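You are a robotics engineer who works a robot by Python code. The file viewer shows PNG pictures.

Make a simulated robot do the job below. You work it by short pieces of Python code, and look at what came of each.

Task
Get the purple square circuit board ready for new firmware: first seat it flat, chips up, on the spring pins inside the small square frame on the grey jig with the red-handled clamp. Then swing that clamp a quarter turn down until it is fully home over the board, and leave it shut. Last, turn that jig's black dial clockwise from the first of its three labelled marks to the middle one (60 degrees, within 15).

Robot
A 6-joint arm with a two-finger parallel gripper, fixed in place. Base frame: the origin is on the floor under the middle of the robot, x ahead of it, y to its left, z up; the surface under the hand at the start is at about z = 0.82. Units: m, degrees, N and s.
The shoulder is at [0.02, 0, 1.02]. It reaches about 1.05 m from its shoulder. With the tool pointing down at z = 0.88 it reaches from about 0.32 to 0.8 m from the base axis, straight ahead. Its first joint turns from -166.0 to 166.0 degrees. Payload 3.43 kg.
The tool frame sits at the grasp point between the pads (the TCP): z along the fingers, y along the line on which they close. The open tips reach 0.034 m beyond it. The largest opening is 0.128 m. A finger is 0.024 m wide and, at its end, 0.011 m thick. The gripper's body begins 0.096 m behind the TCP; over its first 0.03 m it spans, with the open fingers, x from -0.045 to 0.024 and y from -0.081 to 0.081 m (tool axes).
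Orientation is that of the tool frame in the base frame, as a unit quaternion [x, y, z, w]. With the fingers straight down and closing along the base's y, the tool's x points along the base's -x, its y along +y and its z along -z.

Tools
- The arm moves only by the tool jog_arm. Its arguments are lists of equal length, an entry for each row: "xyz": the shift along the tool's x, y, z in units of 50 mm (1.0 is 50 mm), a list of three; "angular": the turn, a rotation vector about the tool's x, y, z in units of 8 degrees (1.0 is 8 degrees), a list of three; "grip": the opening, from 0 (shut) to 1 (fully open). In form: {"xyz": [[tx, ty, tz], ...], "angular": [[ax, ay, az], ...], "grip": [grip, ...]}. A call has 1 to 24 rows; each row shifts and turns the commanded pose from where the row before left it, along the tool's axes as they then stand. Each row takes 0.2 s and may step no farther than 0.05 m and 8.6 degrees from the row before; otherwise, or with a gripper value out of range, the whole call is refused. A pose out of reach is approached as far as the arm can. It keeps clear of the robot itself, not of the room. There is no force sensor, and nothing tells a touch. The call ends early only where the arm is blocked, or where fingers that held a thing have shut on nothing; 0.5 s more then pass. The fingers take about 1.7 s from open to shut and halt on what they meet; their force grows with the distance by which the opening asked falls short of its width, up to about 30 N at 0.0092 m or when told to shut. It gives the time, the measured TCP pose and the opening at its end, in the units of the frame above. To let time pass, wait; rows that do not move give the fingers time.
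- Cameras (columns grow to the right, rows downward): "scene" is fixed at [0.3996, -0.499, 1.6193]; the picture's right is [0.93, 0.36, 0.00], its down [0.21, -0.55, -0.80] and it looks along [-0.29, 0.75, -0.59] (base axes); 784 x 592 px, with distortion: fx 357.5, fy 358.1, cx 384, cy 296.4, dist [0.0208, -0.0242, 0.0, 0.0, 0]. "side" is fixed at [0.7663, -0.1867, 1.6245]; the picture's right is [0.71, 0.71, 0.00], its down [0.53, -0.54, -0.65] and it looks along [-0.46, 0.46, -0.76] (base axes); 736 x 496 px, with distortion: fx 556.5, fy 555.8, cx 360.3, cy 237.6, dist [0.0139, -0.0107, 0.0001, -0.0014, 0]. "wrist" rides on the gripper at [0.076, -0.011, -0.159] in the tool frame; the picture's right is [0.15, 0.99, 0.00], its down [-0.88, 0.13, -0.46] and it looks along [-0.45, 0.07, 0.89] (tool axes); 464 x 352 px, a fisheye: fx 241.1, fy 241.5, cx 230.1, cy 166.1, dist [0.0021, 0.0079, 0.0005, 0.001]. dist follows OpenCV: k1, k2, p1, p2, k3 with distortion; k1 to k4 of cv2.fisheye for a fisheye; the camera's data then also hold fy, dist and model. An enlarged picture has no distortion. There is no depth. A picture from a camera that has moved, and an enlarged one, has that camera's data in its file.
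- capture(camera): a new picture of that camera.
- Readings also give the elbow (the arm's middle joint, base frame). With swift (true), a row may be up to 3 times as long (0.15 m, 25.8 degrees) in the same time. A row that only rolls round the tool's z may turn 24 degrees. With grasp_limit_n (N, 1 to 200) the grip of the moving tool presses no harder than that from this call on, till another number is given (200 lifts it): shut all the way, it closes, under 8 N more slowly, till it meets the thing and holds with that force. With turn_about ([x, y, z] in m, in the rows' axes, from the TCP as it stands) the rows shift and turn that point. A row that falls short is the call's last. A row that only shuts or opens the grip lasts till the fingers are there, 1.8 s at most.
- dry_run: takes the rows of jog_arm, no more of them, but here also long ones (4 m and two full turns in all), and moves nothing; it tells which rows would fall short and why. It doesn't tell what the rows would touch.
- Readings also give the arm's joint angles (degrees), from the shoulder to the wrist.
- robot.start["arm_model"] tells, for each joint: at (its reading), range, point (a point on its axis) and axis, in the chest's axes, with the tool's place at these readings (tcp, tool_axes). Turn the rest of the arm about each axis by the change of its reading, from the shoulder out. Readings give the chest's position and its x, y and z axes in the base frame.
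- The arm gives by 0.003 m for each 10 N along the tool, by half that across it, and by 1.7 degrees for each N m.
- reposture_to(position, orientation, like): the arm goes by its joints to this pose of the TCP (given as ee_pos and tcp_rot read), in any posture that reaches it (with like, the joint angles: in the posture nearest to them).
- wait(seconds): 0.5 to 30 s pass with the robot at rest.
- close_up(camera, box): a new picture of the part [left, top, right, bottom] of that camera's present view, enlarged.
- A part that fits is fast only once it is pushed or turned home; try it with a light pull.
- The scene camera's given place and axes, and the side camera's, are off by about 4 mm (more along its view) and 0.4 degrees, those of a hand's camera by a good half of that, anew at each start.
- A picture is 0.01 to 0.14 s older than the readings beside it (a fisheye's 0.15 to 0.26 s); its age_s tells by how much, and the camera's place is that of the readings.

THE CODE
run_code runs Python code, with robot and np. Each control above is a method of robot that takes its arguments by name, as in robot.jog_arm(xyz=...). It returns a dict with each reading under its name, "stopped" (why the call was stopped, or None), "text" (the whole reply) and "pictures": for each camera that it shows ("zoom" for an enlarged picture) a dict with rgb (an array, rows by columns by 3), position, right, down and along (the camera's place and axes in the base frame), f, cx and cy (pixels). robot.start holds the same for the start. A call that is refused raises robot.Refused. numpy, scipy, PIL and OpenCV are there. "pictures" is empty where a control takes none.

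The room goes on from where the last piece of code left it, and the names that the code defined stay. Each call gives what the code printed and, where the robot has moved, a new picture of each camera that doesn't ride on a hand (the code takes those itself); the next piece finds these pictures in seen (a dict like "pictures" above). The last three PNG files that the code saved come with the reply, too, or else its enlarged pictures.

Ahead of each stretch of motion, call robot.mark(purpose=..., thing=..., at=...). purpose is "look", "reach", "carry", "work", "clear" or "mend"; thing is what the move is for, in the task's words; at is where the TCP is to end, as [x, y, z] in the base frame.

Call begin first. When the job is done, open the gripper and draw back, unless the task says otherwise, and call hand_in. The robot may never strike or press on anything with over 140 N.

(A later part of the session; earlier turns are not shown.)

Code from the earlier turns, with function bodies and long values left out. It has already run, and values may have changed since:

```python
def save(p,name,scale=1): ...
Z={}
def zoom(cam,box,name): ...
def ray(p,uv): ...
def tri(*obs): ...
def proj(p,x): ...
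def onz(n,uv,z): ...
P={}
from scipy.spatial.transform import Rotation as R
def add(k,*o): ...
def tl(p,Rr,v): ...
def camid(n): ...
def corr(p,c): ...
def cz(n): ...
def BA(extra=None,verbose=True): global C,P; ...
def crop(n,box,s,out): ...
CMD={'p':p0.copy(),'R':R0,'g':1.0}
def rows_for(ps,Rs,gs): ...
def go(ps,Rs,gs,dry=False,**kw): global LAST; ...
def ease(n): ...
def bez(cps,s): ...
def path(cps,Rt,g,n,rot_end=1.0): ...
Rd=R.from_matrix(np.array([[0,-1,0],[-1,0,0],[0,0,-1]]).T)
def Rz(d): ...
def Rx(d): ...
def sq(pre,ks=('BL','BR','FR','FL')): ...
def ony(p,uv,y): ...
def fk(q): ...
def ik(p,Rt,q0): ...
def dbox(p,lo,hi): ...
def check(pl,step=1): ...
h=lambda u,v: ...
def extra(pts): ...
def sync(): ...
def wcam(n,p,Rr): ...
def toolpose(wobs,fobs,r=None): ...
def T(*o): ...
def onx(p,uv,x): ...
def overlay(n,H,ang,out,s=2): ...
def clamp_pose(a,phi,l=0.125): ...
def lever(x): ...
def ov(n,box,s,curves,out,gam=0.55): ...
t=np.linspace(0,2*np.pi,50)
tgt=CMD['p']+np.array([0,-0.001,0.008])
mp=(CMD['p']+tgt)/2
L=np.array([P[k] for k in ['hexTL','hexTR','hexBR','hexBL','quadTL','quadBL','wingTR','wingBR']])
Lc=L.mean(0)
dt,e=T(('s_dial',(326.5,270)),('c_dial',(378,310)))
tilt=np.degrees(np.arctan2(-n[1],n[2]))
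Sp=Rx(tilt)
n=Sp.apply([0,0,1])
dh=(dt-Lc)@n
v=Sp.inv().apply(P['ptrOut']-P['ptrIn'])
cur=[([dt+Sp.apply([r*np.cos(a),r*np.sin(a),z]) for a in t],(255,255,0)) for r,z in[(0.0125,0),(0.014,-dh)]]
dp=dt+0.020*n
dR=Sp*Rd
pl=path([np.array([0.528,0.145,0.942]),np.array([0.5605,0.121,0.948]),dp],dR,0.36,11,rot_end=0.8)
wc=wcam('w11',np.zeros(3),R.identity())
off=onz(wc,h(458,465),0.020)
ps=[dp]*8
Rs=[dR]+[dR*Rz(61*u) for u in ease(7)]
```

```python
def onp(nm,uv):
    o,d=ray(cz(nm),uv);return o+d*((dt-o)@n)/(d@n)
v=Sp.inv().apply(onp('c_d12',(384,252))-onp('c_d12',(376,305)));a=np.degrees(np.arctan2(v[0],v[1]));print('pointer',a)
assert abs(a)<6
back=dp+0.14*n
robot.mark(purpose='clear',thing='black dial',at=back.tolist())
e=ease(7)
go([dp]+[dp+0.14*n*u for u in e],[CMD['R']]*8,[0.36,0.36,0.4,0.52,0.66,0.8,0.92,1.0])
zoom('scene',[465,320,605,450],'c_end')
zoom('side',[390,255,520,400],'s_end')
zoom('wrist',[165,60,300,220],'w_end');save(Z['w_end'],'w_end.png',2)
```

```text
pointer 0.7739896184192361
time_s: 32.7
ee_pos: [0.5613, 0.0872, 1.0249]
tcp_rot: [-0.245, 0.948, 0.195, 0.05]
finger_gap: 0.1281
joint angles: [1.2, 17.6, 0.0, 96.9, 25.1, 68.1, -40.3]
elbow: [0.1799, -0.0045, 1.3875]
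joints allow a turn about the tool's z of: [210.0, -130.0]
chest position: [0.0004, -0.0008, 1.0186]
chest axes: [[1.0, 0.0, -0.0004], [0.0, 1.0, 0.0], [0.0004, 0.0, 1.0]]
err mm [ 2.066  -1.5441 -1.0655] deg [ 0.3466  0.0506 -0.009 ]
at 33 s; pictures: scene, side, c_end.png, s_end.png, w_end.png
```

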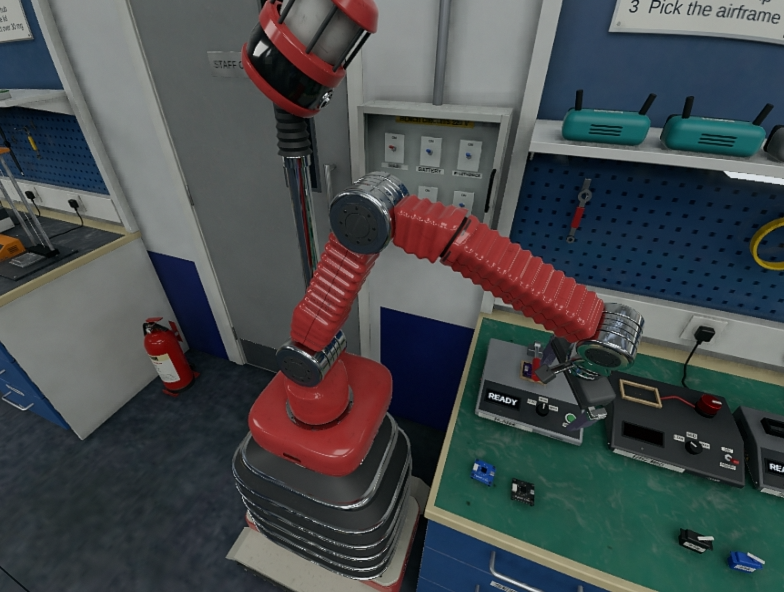

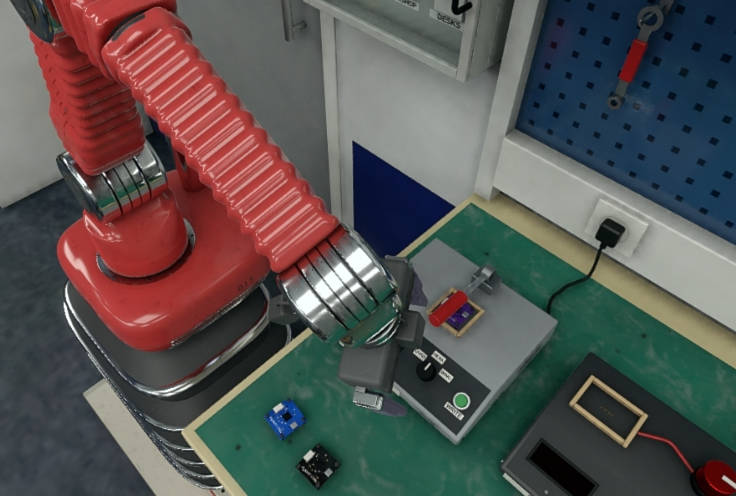

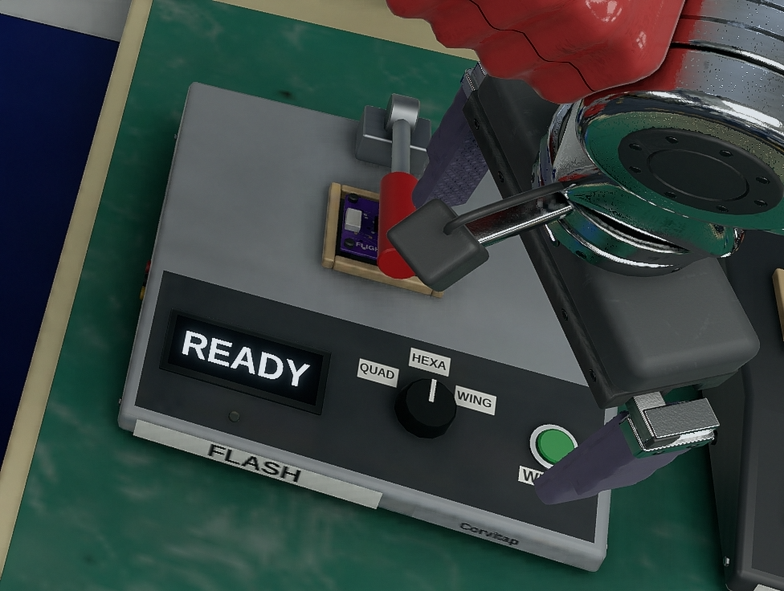

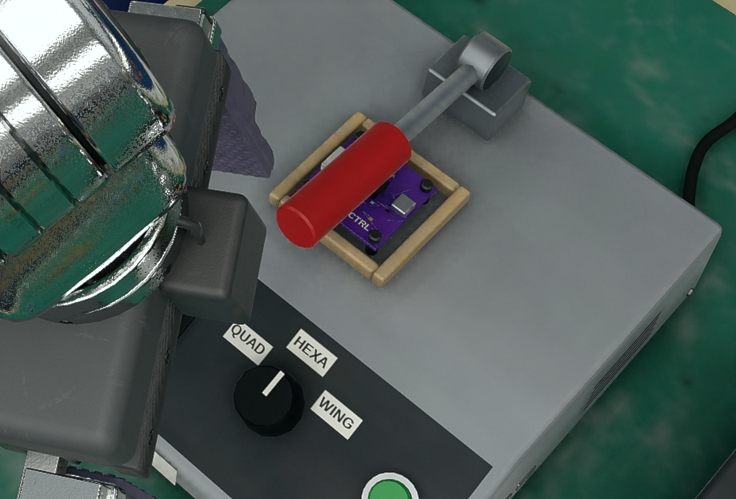

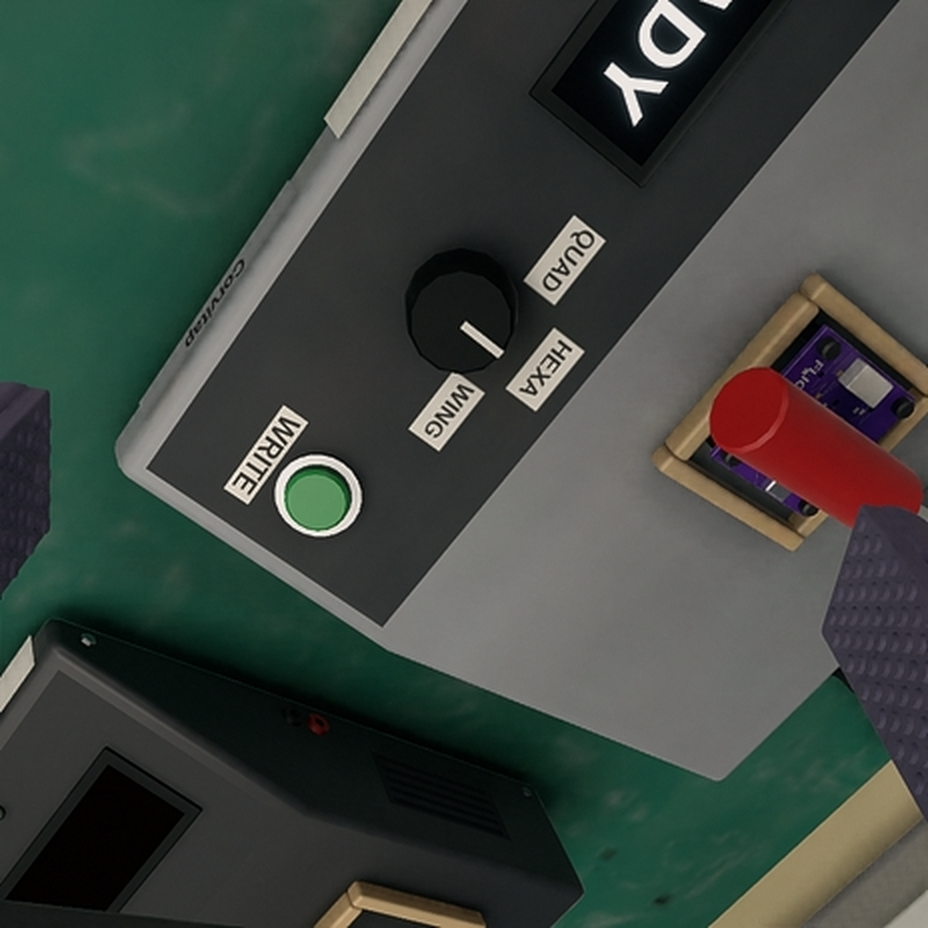

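```python
v=Sp.inv().apply(onp('s_end',(282,372))-onp('s_end',(265,393)));print('pointer',np.degrees(np.arctan2(v[0],v[1])))
x,e=T(('s_end',(295,227)),('w_end',h(746,408)));print(x,e,lever(x))
zoom('side',[430,260,510,335],'s_h13');save(Z['s_h13'],'s_h13.png',2)
```

```text
pointer -0.3059668575166505
[0.5304 0.1989 0.9258] 0.0006543882714100178 (np.float64(84.01993096089507), np.float64(0.14169853298602145))
at 33 s; pictures: s_h13.png
```

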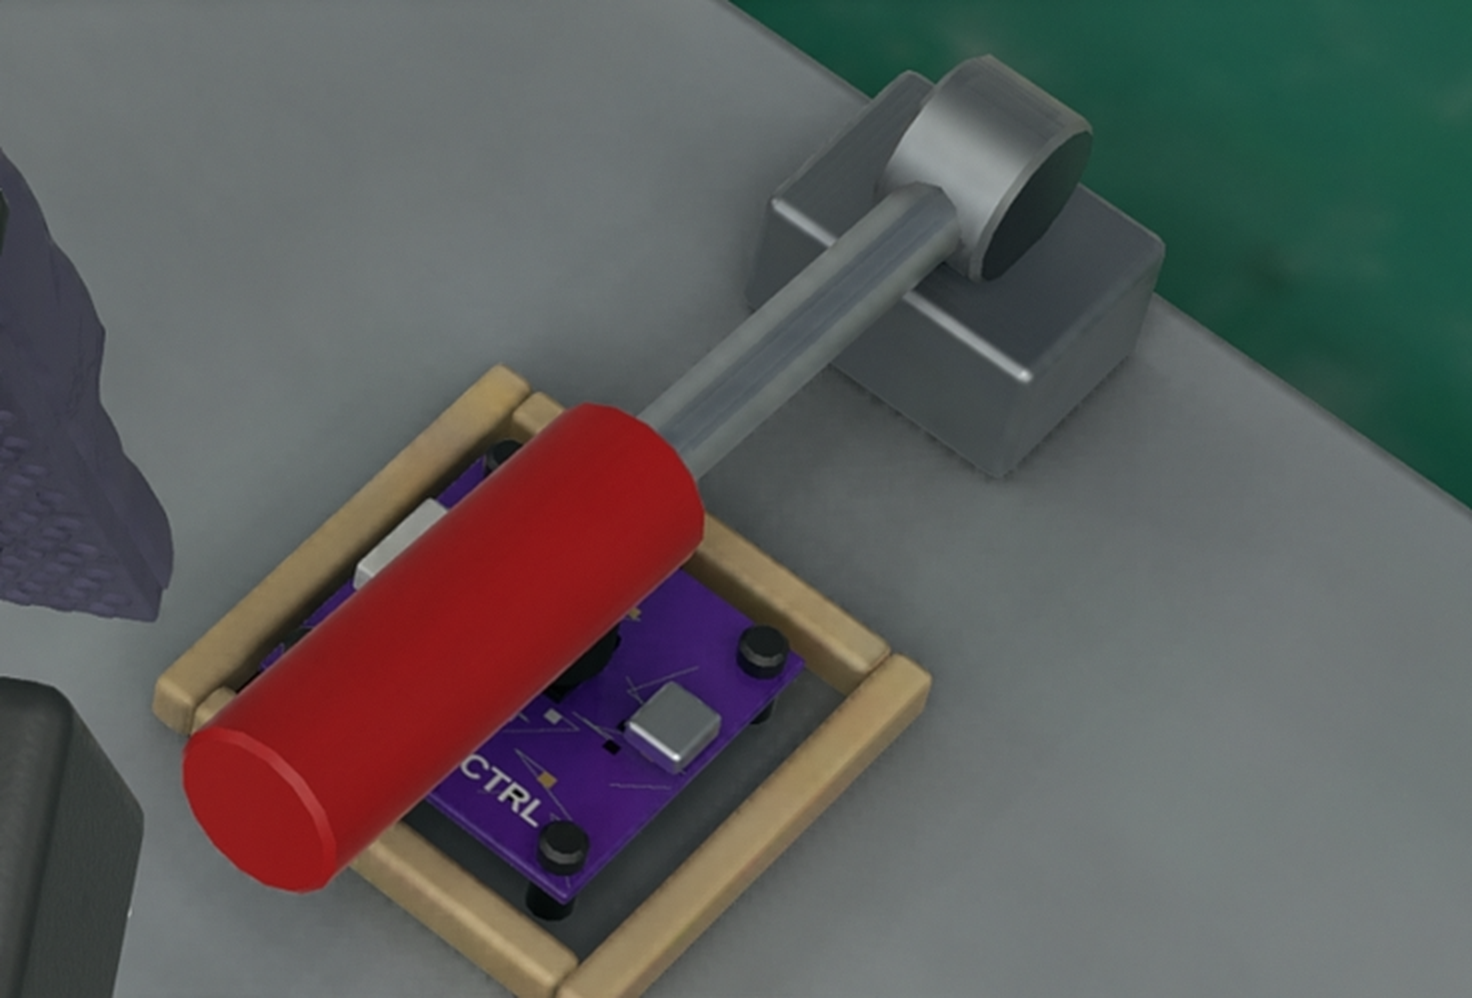

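Request:
hand_in()

```text
Handed in.
```

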